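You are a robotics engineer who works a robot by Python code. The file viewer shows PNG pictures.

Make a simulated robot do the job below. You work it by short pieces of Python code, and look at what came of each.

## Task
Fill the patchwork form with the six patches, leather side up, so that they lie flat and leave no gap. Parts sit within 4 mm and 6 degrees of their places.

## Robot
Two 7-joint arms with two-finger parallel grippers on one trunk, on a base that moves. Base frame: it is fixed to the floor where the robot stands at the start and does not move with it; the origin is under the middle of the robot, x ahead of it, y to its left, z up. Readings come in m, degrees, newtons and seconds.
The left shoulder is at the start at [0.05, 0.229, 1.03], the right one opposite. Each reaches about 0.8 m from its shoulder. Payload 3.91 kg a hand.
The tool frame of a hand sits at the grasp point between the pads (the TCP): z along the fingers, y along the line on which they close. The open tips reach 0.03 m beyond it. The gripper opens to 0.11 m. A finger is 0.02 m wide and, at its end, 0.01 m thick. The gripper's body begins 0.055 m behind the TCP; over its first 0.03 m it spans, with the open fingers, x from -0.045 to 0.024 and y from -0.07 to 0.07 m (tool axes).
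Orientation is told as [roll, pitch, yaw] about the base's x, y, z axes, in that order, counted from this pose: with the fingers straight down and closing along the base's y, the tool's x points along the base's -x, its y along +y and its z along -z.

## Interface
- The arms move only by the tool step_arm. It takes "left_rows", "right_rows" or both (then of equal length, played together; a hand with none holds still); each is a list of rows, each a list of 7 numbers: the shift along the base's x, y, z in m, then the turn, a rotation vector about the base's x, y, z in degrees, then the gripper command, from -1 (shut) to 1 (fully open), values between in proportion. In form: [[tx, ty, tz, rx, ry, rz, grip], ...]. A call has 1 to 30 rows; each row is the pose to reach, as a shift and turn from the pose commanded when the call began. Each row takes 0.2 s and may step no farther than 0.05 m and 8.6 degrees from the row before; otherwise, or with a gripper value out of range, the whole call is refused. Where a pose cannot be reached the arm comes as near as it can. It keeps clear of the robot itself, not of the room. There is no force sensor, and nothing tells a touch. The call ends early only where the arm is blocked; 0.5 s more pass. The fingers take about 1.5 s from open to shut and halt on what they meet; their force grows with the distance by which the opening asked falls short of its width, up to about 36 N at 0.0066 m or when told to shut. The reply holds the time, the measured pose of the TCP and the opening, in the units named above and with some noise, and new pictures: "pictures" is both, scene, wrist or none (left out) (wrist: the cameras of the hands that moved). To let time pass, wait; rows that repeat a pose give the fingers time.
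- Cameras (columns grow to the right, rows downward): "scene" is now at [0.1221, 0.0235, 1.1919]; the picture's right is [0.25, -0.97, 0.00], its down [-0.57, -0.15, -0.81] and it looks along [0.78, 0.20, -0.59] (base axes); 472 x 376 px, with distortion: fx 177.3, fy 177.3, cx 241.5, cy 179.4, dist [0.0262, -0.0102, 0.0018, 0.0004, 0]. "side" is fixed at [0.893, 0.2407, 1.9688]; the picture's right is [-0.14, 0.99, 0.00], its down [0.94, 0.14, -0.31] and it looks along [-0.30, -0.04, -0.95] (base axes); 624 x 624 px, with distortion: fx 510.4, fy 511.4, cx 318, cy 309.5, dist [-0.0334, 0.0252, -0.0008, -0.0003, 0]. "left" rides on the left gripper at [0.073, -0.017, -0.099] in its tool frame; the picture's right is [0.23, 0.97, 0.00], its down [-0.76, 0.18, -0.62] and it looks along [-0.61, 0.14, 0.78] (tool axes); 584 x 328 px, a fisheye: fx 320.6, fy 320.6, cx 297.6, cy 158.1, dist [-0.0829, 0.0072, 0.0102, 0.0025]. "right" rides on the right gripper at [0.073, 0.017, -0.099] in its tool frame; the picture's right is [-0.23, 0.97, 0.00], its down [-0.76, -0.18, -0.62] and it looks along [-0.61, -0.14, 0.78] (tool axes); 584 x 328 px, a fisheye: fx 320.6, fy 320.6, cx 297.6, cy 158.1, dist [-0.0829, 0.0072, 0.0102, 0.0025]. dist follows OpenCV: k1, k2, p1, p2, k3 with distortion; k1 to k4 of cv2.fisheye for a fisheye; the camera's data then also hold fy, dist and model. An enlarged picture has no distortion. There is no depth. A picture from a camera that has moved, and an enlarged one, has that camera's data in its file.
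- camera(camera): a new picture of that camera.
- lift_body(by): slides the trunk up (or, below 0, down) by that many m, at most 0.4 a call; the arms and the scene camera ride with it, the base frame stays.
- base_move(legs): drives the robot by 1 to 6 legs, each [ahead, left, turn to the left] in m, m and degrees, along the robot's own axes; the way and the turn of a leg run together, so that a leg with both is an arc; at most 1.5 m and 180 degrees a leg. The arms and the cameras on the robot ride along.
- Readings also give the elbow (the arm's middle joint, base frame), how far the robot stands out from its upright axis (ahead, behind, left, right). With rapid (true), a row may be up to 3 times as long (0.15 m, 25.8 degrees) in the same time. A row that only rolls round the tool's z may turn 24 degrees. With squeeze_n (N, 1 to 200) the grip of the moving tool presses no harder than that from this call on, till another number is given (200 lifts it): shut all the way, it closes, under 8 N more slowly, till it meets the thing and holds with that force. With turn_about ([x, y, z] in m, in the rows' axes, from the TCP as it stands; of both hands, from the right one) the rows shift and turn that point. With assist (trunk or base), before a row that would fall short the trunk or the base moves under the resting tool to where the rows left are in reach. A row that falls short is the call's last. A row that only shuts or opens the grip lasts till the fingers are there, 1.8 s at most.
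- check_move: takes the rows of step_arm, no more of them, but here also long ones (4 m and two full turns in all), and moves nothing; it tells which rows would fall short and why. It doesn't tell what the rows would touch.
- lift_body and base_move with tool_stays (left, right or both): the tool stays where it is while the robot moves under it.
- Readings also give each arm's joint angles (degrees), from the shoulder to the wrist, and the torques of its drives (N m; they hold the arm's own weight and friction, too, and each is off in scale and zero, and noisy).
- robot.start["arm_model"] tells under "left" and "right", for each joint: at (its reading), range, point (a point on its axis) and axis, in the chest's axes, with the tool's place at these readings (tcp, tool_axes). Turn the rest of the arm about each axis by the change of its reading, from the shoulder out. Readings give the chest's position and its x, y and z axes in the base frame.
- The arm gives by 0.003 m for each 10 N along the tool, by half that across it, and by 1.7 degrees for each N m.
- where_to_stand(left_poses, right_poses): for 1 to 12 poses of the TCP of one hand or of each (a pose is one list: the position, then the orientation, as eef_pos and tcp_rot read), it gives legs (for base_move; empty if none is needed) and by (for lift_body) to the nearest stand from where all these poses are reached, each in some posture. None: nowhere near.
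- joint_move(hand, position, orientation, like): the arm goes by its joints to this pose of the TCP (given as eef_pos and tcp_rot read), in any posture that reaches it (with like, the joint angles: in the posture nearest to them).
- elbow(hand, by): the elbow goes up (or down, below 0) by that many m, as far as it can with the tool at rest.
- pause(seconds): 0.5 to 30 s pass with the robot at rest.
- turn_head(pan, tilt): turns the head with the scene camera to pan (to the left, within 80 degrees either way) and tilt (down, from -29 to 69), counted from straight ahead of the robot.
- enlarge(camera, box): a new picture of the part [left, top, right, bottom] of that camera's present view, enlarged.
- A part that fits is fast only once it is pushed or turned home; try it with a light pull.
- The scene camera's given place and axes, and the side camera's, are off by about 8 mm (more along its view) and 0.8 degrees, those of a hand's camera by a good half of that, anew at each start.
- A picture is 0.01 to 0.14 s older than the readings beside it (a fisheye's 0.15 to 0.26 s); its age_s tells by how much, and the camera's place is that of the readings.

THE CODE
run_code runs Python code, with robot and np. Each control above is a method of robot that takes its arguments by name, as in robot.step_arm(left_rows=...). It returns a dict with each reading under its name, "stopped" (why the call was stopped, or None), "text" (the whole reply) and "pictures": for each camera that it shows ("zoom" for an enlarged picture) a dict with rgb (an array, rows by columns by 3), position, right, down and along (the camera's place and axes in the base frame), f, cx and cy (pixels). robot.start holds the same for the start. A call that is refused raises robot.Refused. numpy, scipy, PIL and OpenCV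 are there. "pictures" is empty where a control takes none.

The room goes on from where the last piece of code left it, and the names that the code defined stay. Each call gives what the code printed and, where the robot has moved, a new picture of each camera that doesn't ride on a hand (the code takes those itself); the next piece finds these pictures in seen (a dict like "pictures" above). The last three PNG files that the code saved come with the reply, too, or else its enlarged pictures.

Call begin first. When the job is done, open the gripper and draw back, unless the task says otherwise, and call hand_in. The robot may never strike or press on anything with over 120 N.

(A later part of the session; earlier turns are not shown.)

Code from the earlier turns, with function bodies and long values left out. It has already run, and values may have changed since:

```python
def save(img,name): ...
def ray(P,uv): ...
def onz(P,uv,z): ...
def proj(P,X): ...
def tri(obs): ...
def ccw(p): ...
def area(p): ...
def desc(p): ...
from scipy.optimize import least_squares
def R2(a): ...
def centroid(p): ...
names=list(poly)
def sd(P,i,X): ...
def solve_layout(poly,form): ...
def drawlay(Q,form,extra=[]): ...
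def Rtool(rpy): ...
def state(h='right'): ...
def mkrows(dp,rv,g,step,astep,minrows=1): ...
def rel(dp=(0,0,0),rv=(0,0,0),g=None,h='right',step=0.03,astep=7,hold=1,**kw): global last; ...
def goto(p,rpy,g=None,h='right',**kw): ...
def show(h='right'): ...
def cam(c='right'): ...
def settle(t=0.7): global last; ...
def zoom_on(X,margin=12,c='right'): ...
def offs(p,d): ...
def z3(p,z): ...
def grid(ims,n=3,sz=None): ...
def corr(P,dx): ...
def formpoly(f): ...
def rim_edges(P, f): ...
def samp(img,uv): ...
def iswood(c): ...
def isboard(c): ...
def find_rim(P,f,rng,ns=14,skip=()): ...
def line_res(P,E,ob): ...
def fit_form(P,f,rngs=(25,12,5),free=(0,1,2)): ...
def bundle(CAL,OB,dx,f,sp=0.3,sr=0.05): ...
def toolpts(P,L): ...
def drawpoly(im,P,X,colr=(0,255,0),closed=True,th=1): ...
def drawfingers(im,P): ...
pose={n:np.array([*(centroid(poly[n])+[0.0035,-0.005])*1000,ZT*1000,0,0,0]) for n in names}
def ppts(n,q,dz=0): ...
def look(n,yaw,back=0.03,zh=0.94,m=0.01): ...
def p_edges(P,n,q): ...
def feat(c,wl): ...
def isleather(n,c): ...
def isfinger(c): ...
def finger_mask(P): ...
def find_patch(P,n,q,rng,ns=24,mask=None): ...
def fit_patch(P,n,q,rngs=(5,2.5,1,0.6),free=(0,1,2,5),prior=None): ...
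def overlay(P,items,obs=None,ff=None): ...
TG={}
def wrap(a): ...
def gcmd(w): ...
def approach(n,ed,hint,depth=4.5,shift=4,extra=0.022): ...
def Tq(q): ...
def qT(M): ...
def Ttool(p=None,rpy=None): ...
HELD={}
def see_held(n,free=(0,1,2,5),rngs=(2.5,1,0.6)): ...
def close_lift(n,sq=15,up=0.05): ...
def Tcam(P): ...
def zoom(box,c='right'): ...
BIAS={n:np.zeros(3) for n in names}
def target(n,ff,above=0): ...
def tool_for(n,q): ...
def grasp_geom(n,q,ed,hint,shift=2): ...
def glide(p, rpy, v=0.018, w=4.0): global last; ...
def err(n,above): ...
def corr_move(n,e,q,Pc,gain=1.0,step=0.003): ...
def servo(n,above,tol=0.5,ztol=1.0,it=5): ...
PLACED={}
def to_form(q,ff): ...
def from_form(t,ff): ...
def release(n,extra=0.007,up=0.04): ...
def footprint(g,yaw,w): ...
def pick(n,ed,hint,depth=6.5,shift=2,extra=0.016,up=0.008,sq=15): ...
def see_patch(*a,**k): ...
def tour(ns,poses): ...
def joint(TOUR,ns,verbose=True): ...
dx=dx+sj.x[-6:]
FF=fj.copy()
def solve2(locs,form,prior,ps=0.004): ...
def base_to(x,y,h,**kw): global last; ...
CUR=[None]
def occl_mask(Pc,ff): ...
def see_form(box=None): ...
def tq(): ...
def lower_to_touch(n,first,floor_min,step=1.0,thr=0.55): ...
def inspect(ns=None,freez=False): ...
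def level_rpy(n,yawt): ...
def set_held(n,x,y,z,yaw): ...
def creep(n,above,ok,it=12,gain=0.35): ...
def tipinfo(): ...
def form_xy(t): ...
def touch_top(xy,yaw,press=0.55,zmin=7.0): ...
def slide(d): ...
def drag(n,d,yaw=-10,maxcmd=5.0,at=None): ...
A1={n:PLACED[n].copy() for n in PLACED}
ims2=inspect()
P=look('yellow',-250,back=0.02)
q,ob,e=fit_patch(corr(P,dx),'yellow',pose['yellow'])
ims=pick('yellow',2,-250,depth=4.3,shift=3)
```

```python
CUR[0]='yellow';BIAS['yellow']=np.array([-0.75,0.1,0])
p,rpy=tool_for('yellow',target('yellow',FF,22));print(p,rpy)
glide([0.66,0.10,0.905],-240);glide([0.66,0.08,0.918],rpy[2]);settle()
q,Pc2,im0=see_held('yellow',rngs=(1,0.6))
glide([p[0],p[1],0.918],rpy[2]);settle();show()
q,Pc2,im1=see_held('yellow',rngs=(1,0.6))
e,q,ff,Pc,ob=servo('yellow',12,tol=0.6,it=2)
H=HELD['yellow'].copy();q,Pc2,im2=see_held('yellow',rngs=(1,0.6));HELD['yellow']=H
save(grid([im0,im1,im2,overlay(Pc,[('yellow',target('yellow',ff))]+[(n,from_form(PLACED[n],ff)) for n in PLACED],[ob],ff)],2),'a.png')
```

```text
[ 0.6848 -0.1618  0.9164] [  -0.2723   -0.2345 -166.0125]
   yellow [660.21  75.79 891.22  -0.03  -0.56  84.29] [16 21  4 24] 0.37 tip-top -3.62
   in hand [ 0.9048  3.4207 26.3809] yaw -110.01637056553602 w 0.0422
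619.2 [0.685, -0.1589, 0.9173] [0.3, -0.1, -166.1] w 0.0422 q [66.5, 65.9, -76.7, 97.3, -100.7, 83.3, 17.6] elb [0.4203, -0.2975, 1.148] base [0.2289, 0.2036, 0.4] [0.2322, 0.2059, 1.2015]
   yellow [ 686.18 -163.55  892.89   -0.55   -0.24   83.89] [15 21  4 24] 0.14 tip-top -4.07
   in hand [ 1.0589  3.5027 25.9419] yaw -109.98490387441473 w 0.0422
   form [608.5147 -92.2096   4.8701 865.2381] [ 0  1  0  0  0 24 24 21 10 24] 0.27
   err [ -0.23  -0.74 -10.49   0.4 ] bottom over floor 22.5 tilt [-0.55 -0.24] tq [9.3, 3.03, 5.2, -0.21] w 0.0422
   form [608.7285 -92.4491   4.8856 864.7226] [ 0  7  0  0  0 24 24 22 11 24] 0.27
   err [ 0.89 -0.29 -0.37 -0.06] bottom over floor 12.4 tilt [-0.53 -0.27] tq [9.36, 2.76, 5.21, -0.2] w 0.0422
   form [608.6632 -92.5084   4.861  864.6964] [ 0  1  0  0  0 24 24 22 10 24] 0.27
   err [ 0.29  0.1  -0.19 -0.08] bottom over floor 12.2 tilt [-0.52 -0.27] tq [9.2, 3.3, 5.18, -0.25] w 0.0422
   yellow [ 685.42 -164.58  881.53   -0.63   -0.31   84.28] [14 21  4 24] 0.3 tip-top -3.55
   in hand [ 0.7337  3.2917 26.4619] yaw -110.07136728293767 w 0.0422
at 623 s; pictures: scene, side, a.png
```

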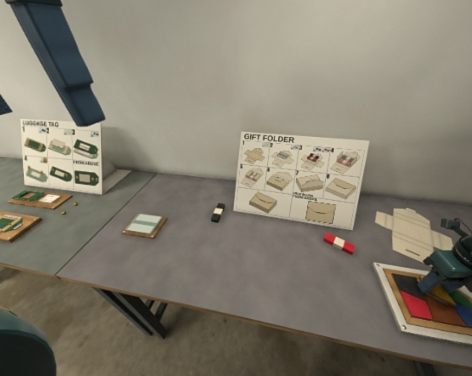

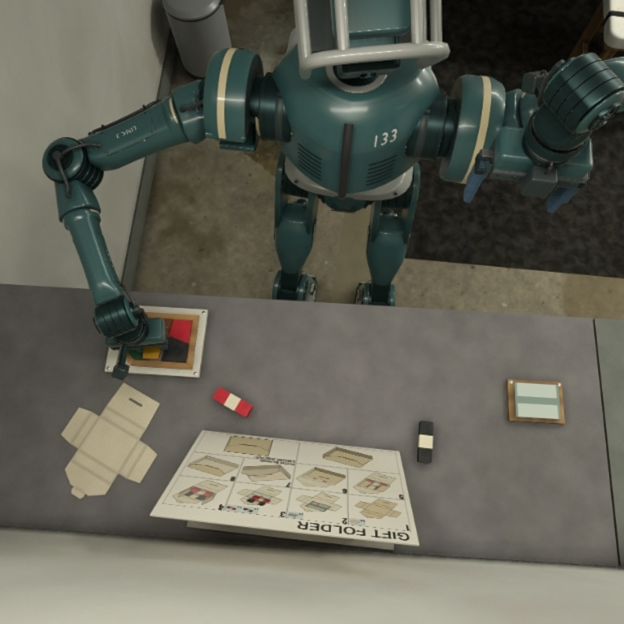

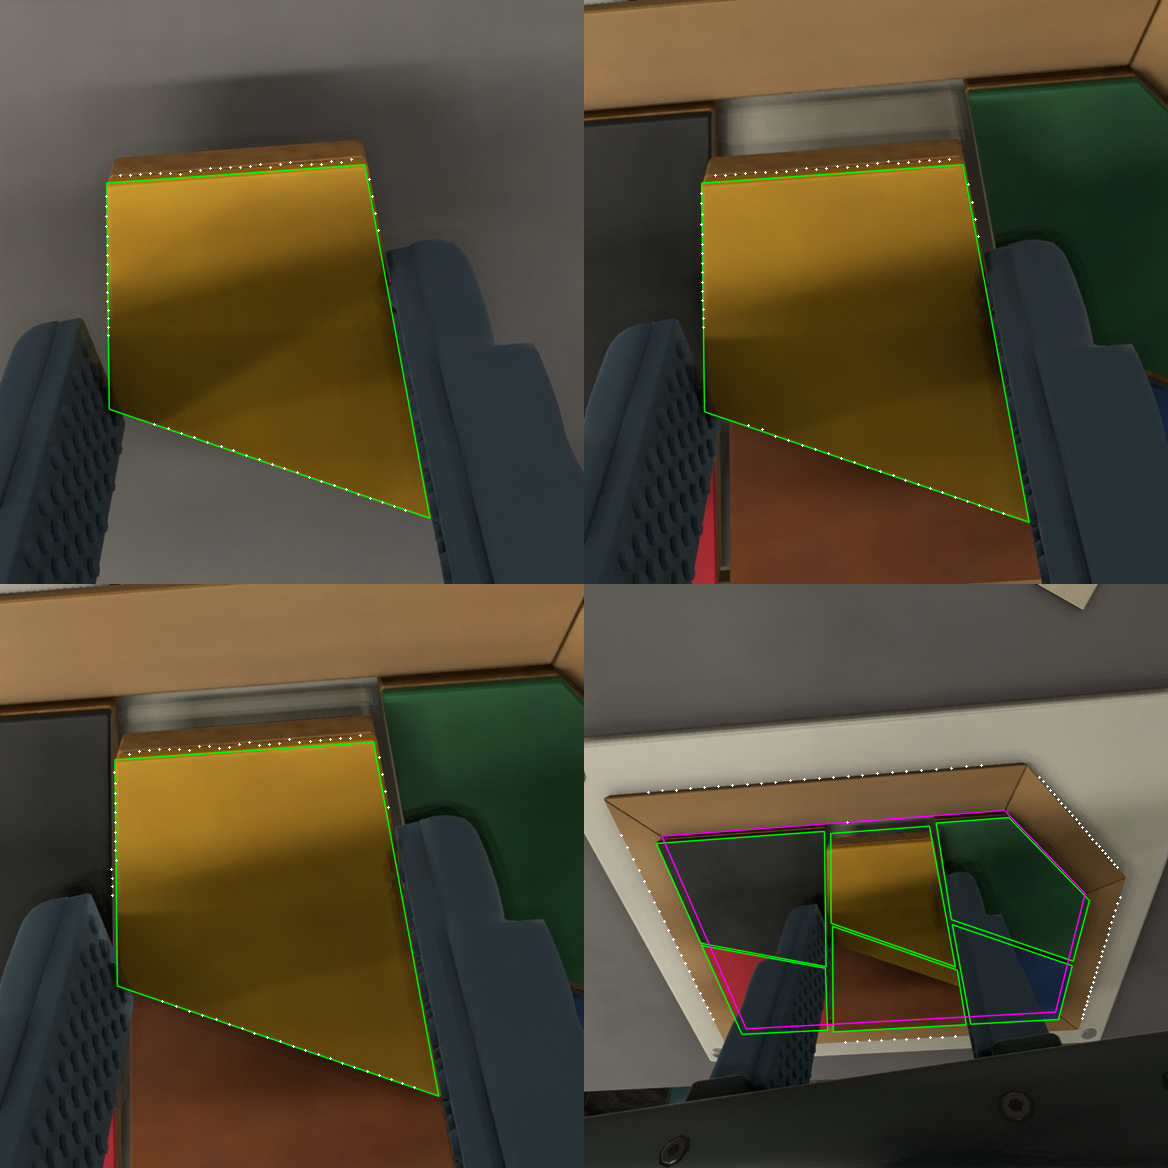

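```python
rel([0.0001,0,-0.0045],step=0.001);settle()
e,q,ff,Pc,ob=err('yellow',5.5)
good,e,q,ff,Pc,ob=creep('yellow',5.5,lambda e:-0.35<e[0]<0.7 and abs(e[1])<0.6 and -0.7<e[2]<0.4 and abs(e[3])<0.5,gain=0.5)
print(good)
H=HELD['yellow'].copy();q,Pc2,im1=see_held('yellow',rngs=(1,0.6));HELD['yellow']=H
save(grid([Pc2['rgb'],overlay(Pc,[('yellow',target('yellow',ff))],[ob],ff)],2),'a.png')
```

```text
form [609.6366 -92.2372   4.8941 864.3197] [ 0  0  0  0  0 24 24 21 11 24] 0.26
   err [-0.58 -0.17 -3.92 -0.09] bottom over floor 9.4 tilt [-0.55 -0.31] tq [9.49, 3.1, 5.21, -0.14] w 0.0422
   form [609.6468 -92.2355   4.8943 864.3253] [ 0  0  0  0  0 24 24 21 11 24] 0.25
   err [-0.57 -0.17 -3.92 -0.09] bottom over floor 9.4 tilt [-0.55 -0.31] tq [9.49, 3.1, 5.21, -0.14] w 0.0422
   form [609.1523 -92.1368   4.856  864.4164] [ 0  0  0  0  0 24 24 21 11 24] 0.25
   err [-0.54 -0.24 -1.82 -0.1 ] bottom over floor 7.3 tilt [-0.56 -0.24] tq [9.38, 3.08, 5.15, -0.09] w 0.0422
   form [609.3181 -92.0258   4.8414 865.0209] [ 0  0  0  0  0 24 24 21 11 24] 0.25
   err [-0.56 -0.27 -0.86 -0.07] bottom over floor 6.4 tilt [-0.58 -0.36] tq [9.35, 3.04, 5.21, -0.09] w 0.0422
   form [608.0647 -92.8881   4.7437 864.3079] [ 0  0  0  0  0 24 24 22 10 24] 0.22
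   err [-0.84  0.6   0.21 -0.11] bottom over floor 5.3 tilt [-0.64 -0.27] tq [9.28, 3.19, 5.11, -0.07] w 0.0422
   form [608.0603 -92.8706   4.7443 864.3096] [ 0  0  0  0  0 24 24 22 10 24] 0.21
   err [-0.84  0.6   0.21 -0.1 ] bottom over floor 5.3 tilt [-0.63 -0.27] tq [9.33, 3.16, 5.12, -0.16] w 0.0422
   form [608.0504 -92.8675   4.7497 864.3052] [ 0  0  0  0  0 24 24 22 10 24] 0.21
   err [-0.84  0.62  0.2  -0.1 ] bottom over floor 5.3 tilt [-0.63 -0.27] tq [9.23, 3.15, 5.13, -0.13] w 0.0422
   form [608.4672 -92.4757   4.8682 864.4714] [ 0  0  0  0  0 24 24 21 10 24] 0.22
   err [ 0.4  -0.11  0.22 -0.1 ] bottom over floor 5.3 tilt [-0.62 -0.23] tq [9.32, 3.15, 5.2, -0.14] w 0.0422
True
   yellow [ 684.83 -164.21  874.     -0.63   -0.31   84.34] [14 22  0 24] 0.1 tip-top -3.15
   in hand [ 0.4699  3.1002 26.8604] yaw -110.03199414100942 w 0.0422
at 632 s; pictures: scene, side, a.png
```

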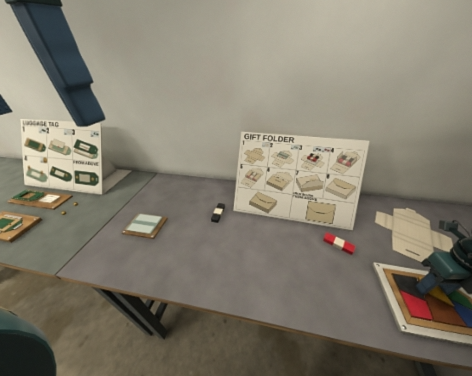

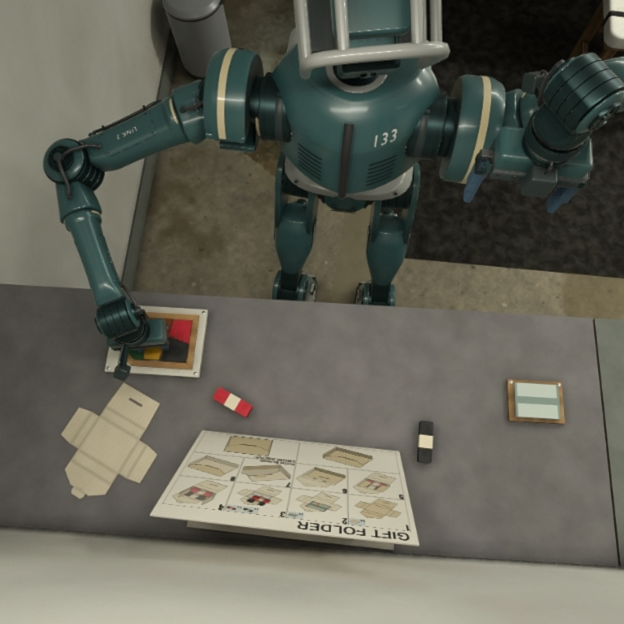

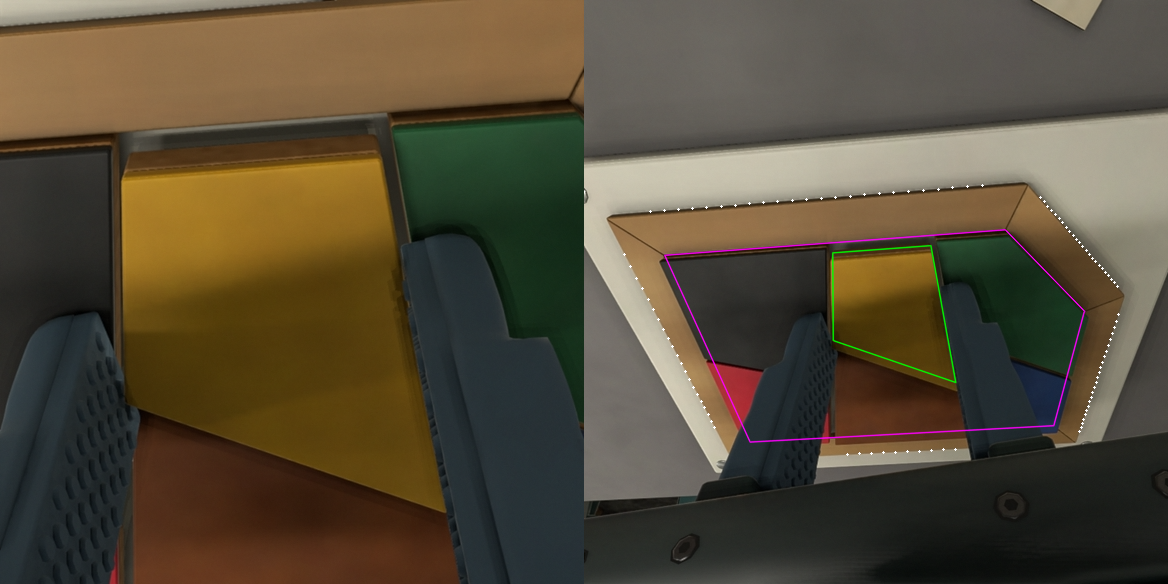

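```python
release('yellow',extra=0.006);CUR[0]=None
goto([0.69,-0.165,0.95],-170,g=1);settle()
ims=inspect()
P1=zoom_on(z3(offs(formpoly(FF),0.01),FF[7]/1000),margin=0)
goto([0.63,-0.165,0.95],-5,g=1);settle()
ims2=inspect()
P2=zoom_on(z3(offs(formpoly(FF),0.01),FF[7]/1000),margin=0)
save(grid([P1['rgb'],P2['rgb']],2),'a.png')
```

```text
633.6 [0.6845, -0.1596, 0.9016] [0.3, -0.1, -165.8] w 0.0483 q [64.8, 65.4, -77.3, 96.4, -101.7, 81.0, 16.9] elb [0.4221, -0.2967, 1.1406] base [0.2289, 0.2036, 0.4] [0.2322, 0.2059, 1.2015]
   form [608.7472 -92.9787   4.7446 864.1981] [ 0  0  0  0  0 23 24 11 24  1] 0.17
   red [ 635.77 -111.76  869.36    0.      0.     50.62] [17 24 24 24] 0.49 tip-top 49.91
red off its place [ 0.92  1.08 -0.02] free fit: dz -1.9 tilt [0.4 0.7]
   black [ 684.53 -114.39  869.36    0.      0.     59.35] [24 23 24 24] 0.75 tip-top 49.91
black off its place [ 0.47  0.94 -0.32] free fit: dz -0.1 tilt [-1.2  1. ]
   green [ 687.82 -209.43  869.36    0.      0.      8.15] [24 24 24 24] 0.41 tip-top 49.91
green off its place [0.24 0.03 0.24] free fit: dz 0.7 tilt [-0.7 -2. ]
   blue [ 642.88 -216.92  869.36    0.      0.   -120.57] [23 24 24 24] 0.25 tip-top 49.91
blue off its place [-0.55 -0.4   0.47] free fit: dz 1.5 tilt [ 0.3 -0.8]
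   brown [ 638.19 -164.92  869.36    0.      0.    168.96] [24 24 24 24] 0.33 tip-top 49.91
brown off its place [-0.7  -0.06 -0.15] free fit: dz 0.3 tilt [-0.1 -0.4]
   yellow [ 684.87 -166.36  869.36    0.      0.     84.47] [24 24 24 24] 0.32 tip-top 49.91
yellow off its place [-1.99 -0.93  0.3 ] free fit: dz -0.3 tilt [-1.2 -1.9]
   form [608.8646 -91.2373   4.7338 864.2645] [ 0  0  0  0  0 24 21 12 19 10] 0.13
   red [ 635.93 -110.27  869.43    0.      0.     50.71] [18 24 24 19] 0.45 tip-top 49.82
red off its place [0.94 0.83 0.08] free fit: dz -0.5 tilt [-1.2 -0.1]
   black [ 684.64 -112.81  869.43    0.      0.     59.53] [ 0 19 23 20] 0.29 tip-top 49.82
black off its place [ 0.46  0.79 -0.12] free fit: dz 0.5 tilt [0.2 0. ]
   green [ 687.97 -208.13  869.43    0.      0.      7.77] [24 24 24 24 24] 0.35 tip-top 49.82
green off its place [ 0.26 -0.4  -0.12] free fit: dz 0.1 tilt [ 1.4 -1.5]
   blue [ 643.2  -215.3   869.43    0.      0.   -120.71] [24 24 24 24] 0.26 tip-top 49.82
blue off its place [-0.32 -0.53  0.34] free fit: dz -1.3 tilt [-1.3 -0.3]
   brown [ 637.19 -163.24  869.43    0.      0.    169.02] [24 23  0 24] 0.38 tip-top 49.82
brown off its place [-1.81 -0.02 -0.08] free fit: dz 3.0 tilt [-0.5 -1.2]
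   yellow [ 685.31 -164.68  869.43    0.      0.     84.49] [24 24 24 24] 0.37 tip-top 49.82
yellow off its place [-1.66 -1.01  0.34] free fit: dz -1.4 tilt [0.1 1.3]
at 644 s; pictures: scene, side, a.png
```

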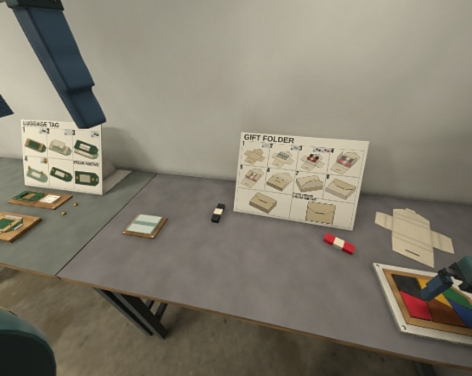

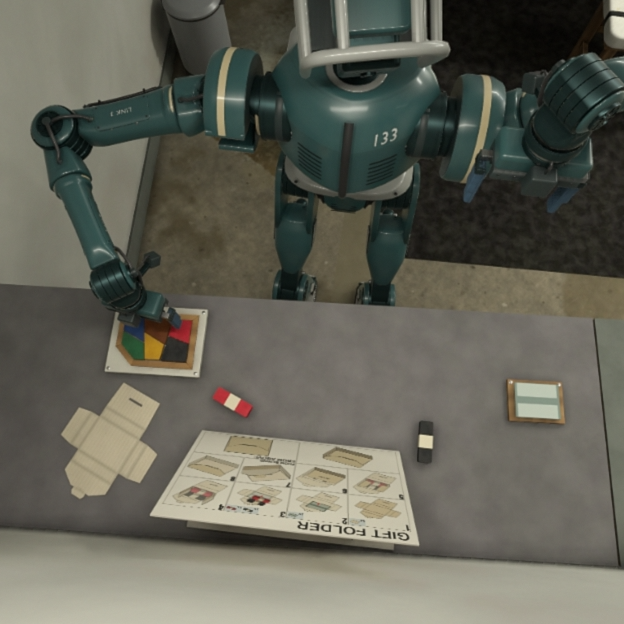

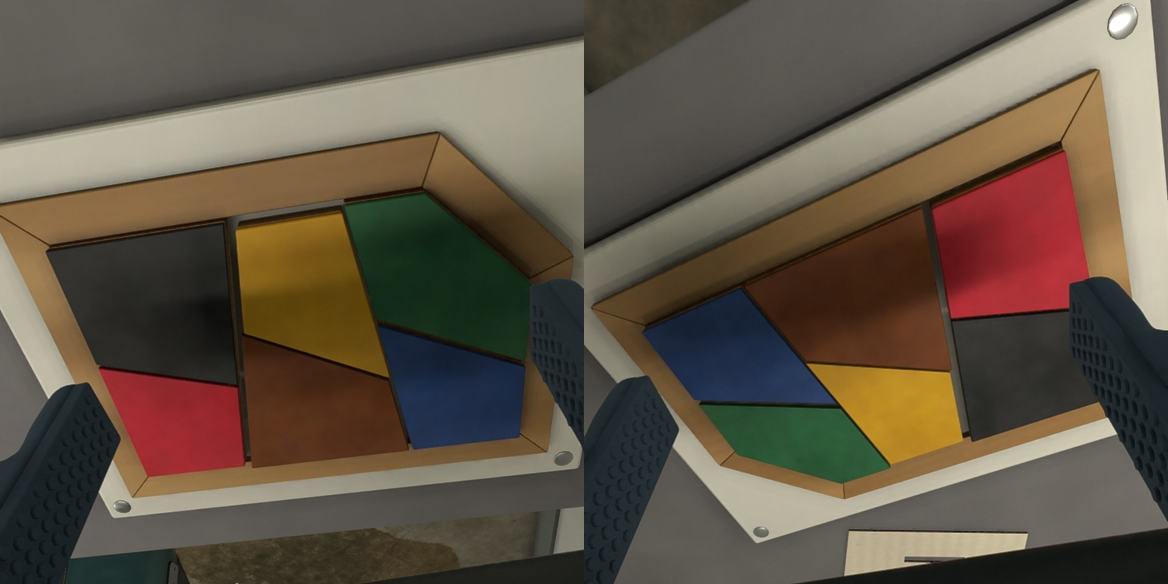

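```python
PLACED['brown']=TG['brown']+[-0.7,-0.1,-0.1];PLACED['yellow']=TG['yellow']+[-1.8,-0.97,0.3]
goto([0.67,-0.165,0.94],-10,g=-1)
drag('yellow',[1.4,1.0],yaw=-10,maxcmd=3.5)
goto([0.63,-0.165,0.95],-5,g=1);settle(1.2)
ims2=inspect(['yellow'])
P2=zoom_on(z3(offs(formpoly(FF),0.01),FF[7]/1000),margin=0)
goto([0.69,-0.165,0.95],-170,g=1);settle()
ims=inspect()
P1=zoom_on(z3(offs(formpoly(FF),0.01),FF[7]/1000),margin=0)
save(grid([P1['rgb'],P2['rgb']],2),'a.png')
```

```text
form [609.0021 -92.9564   4.7395 864.8166] [ 0  0  0  3  0 14 15 22 21 24] 0.18
   tip in form [ 71.4  -80.61  12.31] tq [9.23, 2.59, 5.1, -0.6]
   form [608.2024 -92.3366   4.7839 865.5162] [ 0  0  0  5  0 14 15 22 21 24] 0.19
   tip in form [ 70.1  -79.92   9.03] tq [9.29, 2.8, 5.1, -0.27]
   drop 0.04
   form [607.7354 -93.1595   4.7646 864.6314] [ 0  0  0  4  0 14 15 22 21 24] 0.2
   tip in form [ 69.36 -80.     8.89] tq [8.04, 2.85, 4.27, -0.42]
   drop 1.26
   form [608.6243 -93.3455   4.8433 864.5397] [ 0  0  0  2  0 15 15 22 21 24] 0.13
   tip in form [ 70.97 -78.82   8.91] tq [8.37, 2.08, 4.4, -0.17]
   moved [1.6152 1.1838] commanded 2.2204650534085255
   form [608.5142 -93.9482   4.8006 863.5561] [ 0  0  0  0  0 24 21 13 18 12] 0.2
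   yellow [ 685.73 -165.93  868.72    0.      0.     84.52] [24 24 24 24] 0.45 tip-top 49.43
yellow off its place [-0.87  0.3   0.29] free fit: dz -1.5 tilt [0.1 1.4]
   form [608.5677 -91.6278   4.8478 865.1893] [ 0  0  0  0  0 24 24 11 24  1] 0.18
   red [ 635.55 -110.58  870.35    0.      0.     50.71] [24 24 24 24] 0.28 tip-top 50.87
red off its place [ 0.83  0.87 -0.03] free fit: dz -1.5 tilt [0.6 0.6]
   black [ 684.45 -113.08  870.35    0.      0.     59.34] [24 22 24 24] 0.94 tip-top 50.87
black off its place [ 0.52  0.75 -0.43] free fit: dz -0.1 tilt [-0.8  1.2]
   green [ 687.79 -208.21  870.35    0.      0.      8.23] [24 24 24 24] 0.38 tip-top 50.87
green off its place [ 0.16 -0.24  0.22] free fit: dz -0.1 tilt [-1.  -0.9]
   blue [ 643.02 -215.48  870.35    0.      0.   -120.56] [22 24 24 24] 0.25 tip-top 50.87
blue off its place [-0.45 -0.38  0.37] free fit: dz 1.3 tilt [ 0.6 -0.9]
   brown [ 638.2  -163.6   870.35    0.      0.    169.02] [24 24 24 24] 0.22 tip-top 50.87
brown off its place [-0.66 -0.15 -0.2 ] free fit: dz 0.2 tilt [ 0.1 -0.3]
   yellow [ 685.43 -163.73  870.35    0.      0.     84.55] [24 24 24 24] 0.33 tip-top 50.87
yellow off its place [-1.29  0.14  0.28] free fit: dz -0.5 tilt [-1.2 -1.6]
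at 668 s; pictures: scene, side, a.png
```

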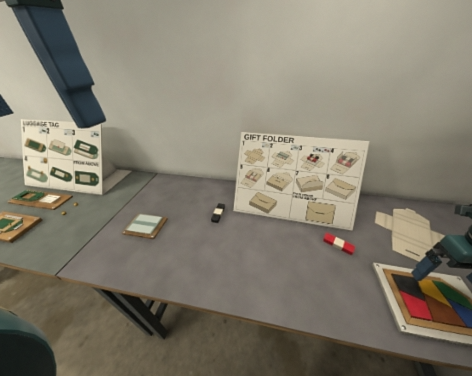

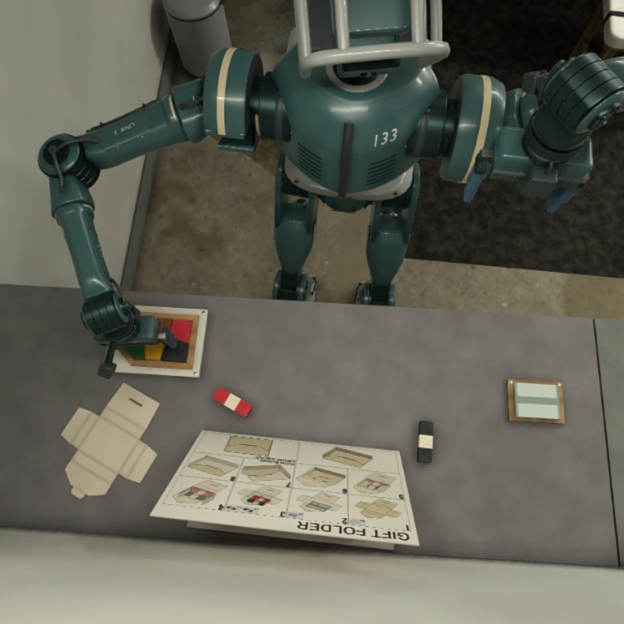

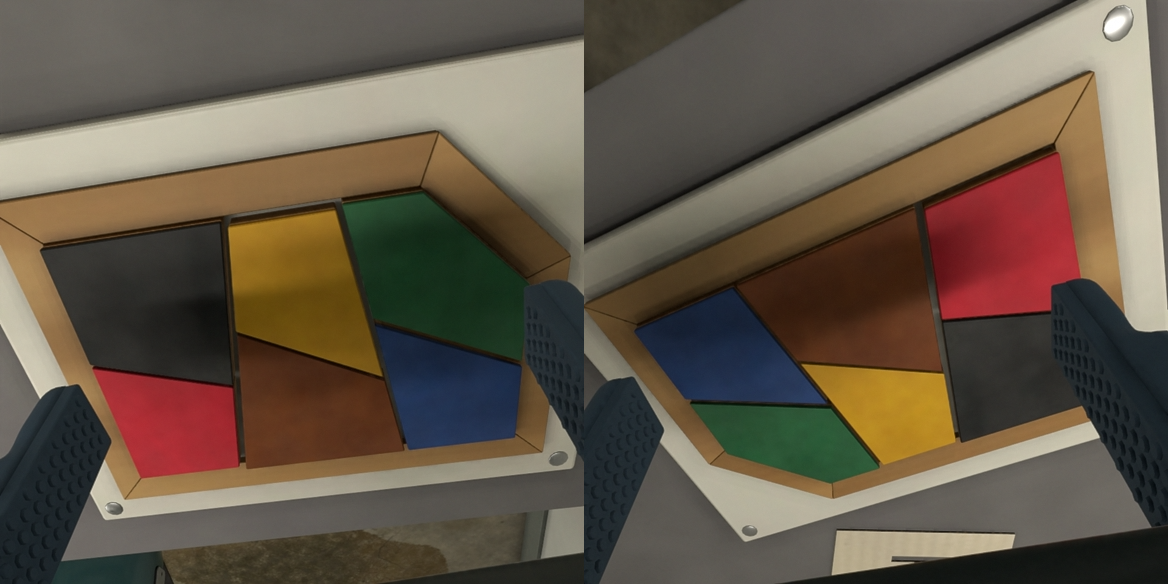

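```python
TOUR2=tour(names,[(-260,0.05,0.95,None),(-215,0.05,0.95,None),(-170,0.05,0.95,None),(-130,0.05,0.95,None),(-85,0.05,0.95,None),(-40,0.05,0.95,None),(0,0.05,0.95,None)])
views=[]
for Pf,Ps in TOUR2:
    Pc=corr(Pf,dx);ff=FF.copy();free=[0,1,2,7]
    for rg in (12,6,3):
        ob=find_rim(Pc,ff,rg,ns=24);M=occl_mask(Pc,ff)
        ob=ob[M[np.clip(ob[:,2].astype(int),0,583),np.clip(ob[:,1].astype(int),0,583)]==0]
        def res(x):
            g=ff.copy();g[free]=x;return line_res(Pc,rim_edges(Pc,g),ob)
        ff[free]=least_squares(res,ff[free],loss='cauchy',f_scale=0.5).x
    views.append((ff,Ps))
for n in names:
    D=[]
    for ff,Ps in views:
        Pc=corr(Ps[n],dx);q=from_form(PLACED[n],ff)
        ob=find_patch(Pc,n,q,1.0*Pc['f']/np.linalg.norm(q[:3]/1000-Pc['position'])/1000);E=p_edges(Pc,n,q)
        ob=ob[[not E[int(k)][3] for k in ob[:,0]]];D.append((ff,Pc,ob))
    def res(x):
        r=[]
        for ff,Pc,ob in D:
            q=from_form(PLACED[n]+x[:3],ff);q[2:5]+=x[3:6];X=ppts(n,q)
            r.append(line_res(Pc,[(X[j],X[(j+1)%len(X)]) for j in range(len(X))],ob))
        return np.concatenate(r)
    x=least_squares(res,np.zeros(6),loss='cauchy').x;d=PLACED[n]+x[:3]-TG[n];d[2]=wrap(d[2])
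    print(n,'off (mm,mm,deg)',np.round(d,2),'height off %.2f'%x[3],'tilt',np.round(x[4:],2))
goto([0.60,-0.15,1.05],0,g=1);goto([0.50,-0.05,1.15],0);settle();show()
a=robot.enlarge(camera='side',box=[103,287,213,397])['pictures']['zoom']['rgb']
last=robot.turn_head(pan=-40,tilt=45)
Ps_=last['pictures']['scene'];uv=proj(Ps_,z3(offs(formpoly(FF),0.03),0.865))
b=robot.enlarge(camera='scene',box=[int(v) for v in (*uv.min(0),*uv.max(0))])['pictures']['zoom']['rgb']
save(a,'a.png');save(b,'b.png');save(grid([t[0]['rgb'] for t in TOUR2],4,400),'c.png')
```

```text
yellow off (mm,mm,deg) [-0.95  0.08  0.32] height off -0.16 tilt [ 0.01 -0.2 ]
black off (mm,mm,deg) [ 0.51  0.61 -0.3 ] height off 0.36 tilt [-0.14  0.93]
blue off (mm,mm,deg) [-0.47 -0.51  0.4 ] height off 0.07 tilt [-0.26 -0.26]
red off (mm,mm,deg) [0.84 0.78 0.  ] height off -0.01 tilt [ 0.43 -0.19]
green off (mm,mm,deg) [ 0.34 -0.35  0.02] height off 0.13 tilt [0.23 0.31]
brown off (mm,mm,deg) [-0.39 -0.35 -0.49] height off 0.79 tilt [ 0.45 -1.01]
689.9 [0.5037, -0.0511, 1.1486] [0.3, 0.2, -0.1] w 0.1095 q [95.4, 70.9, -60.9, 137.0, -62.2, 110.9, -107.3] elb [0.4019, -0.3101, 1.2234] base [0.2289, 0.2036, 0.4] [0.2318, 0.2056, 1.2]
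at 692 s; pictures: scene, side, a.png, b.png, c.png
```

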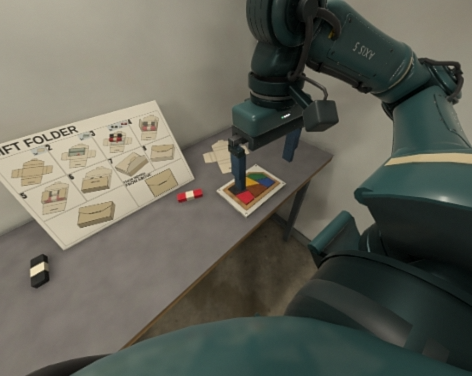

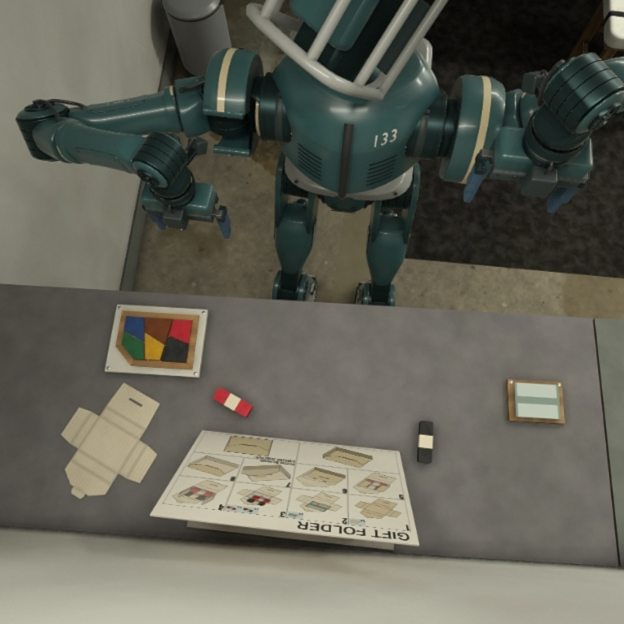

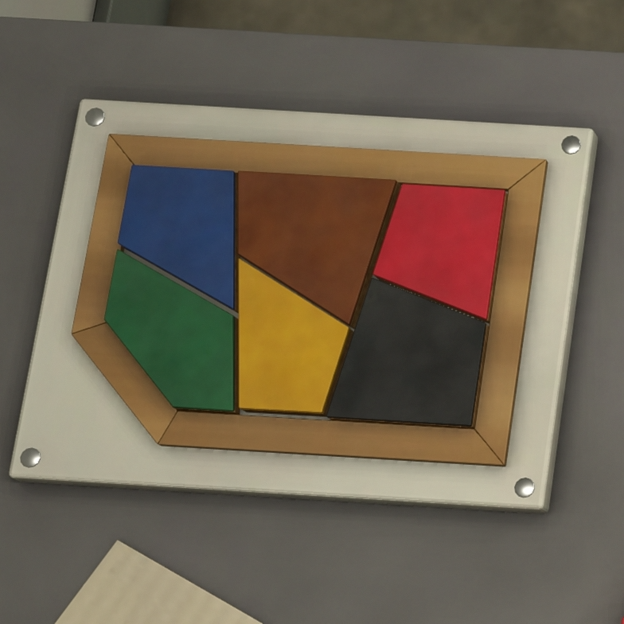

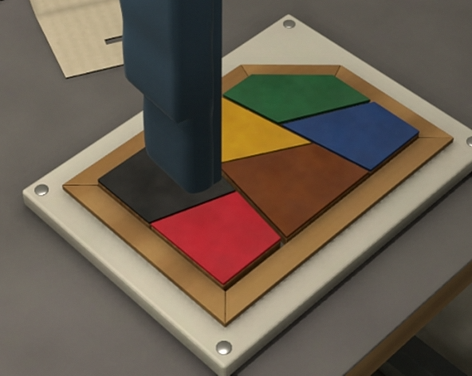

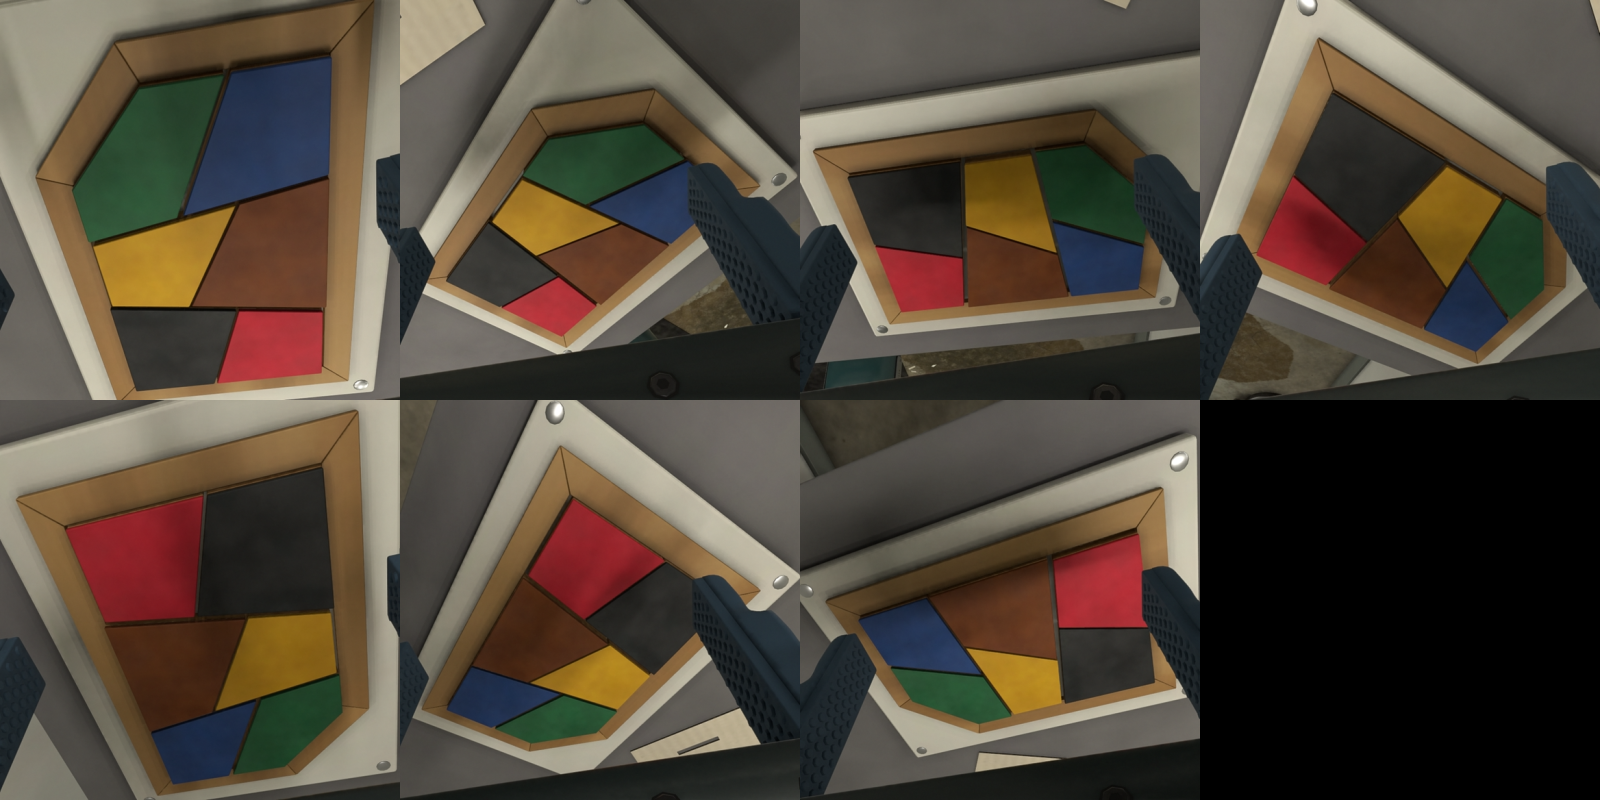

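Request:
hand_in()

```text
Handed in.
```

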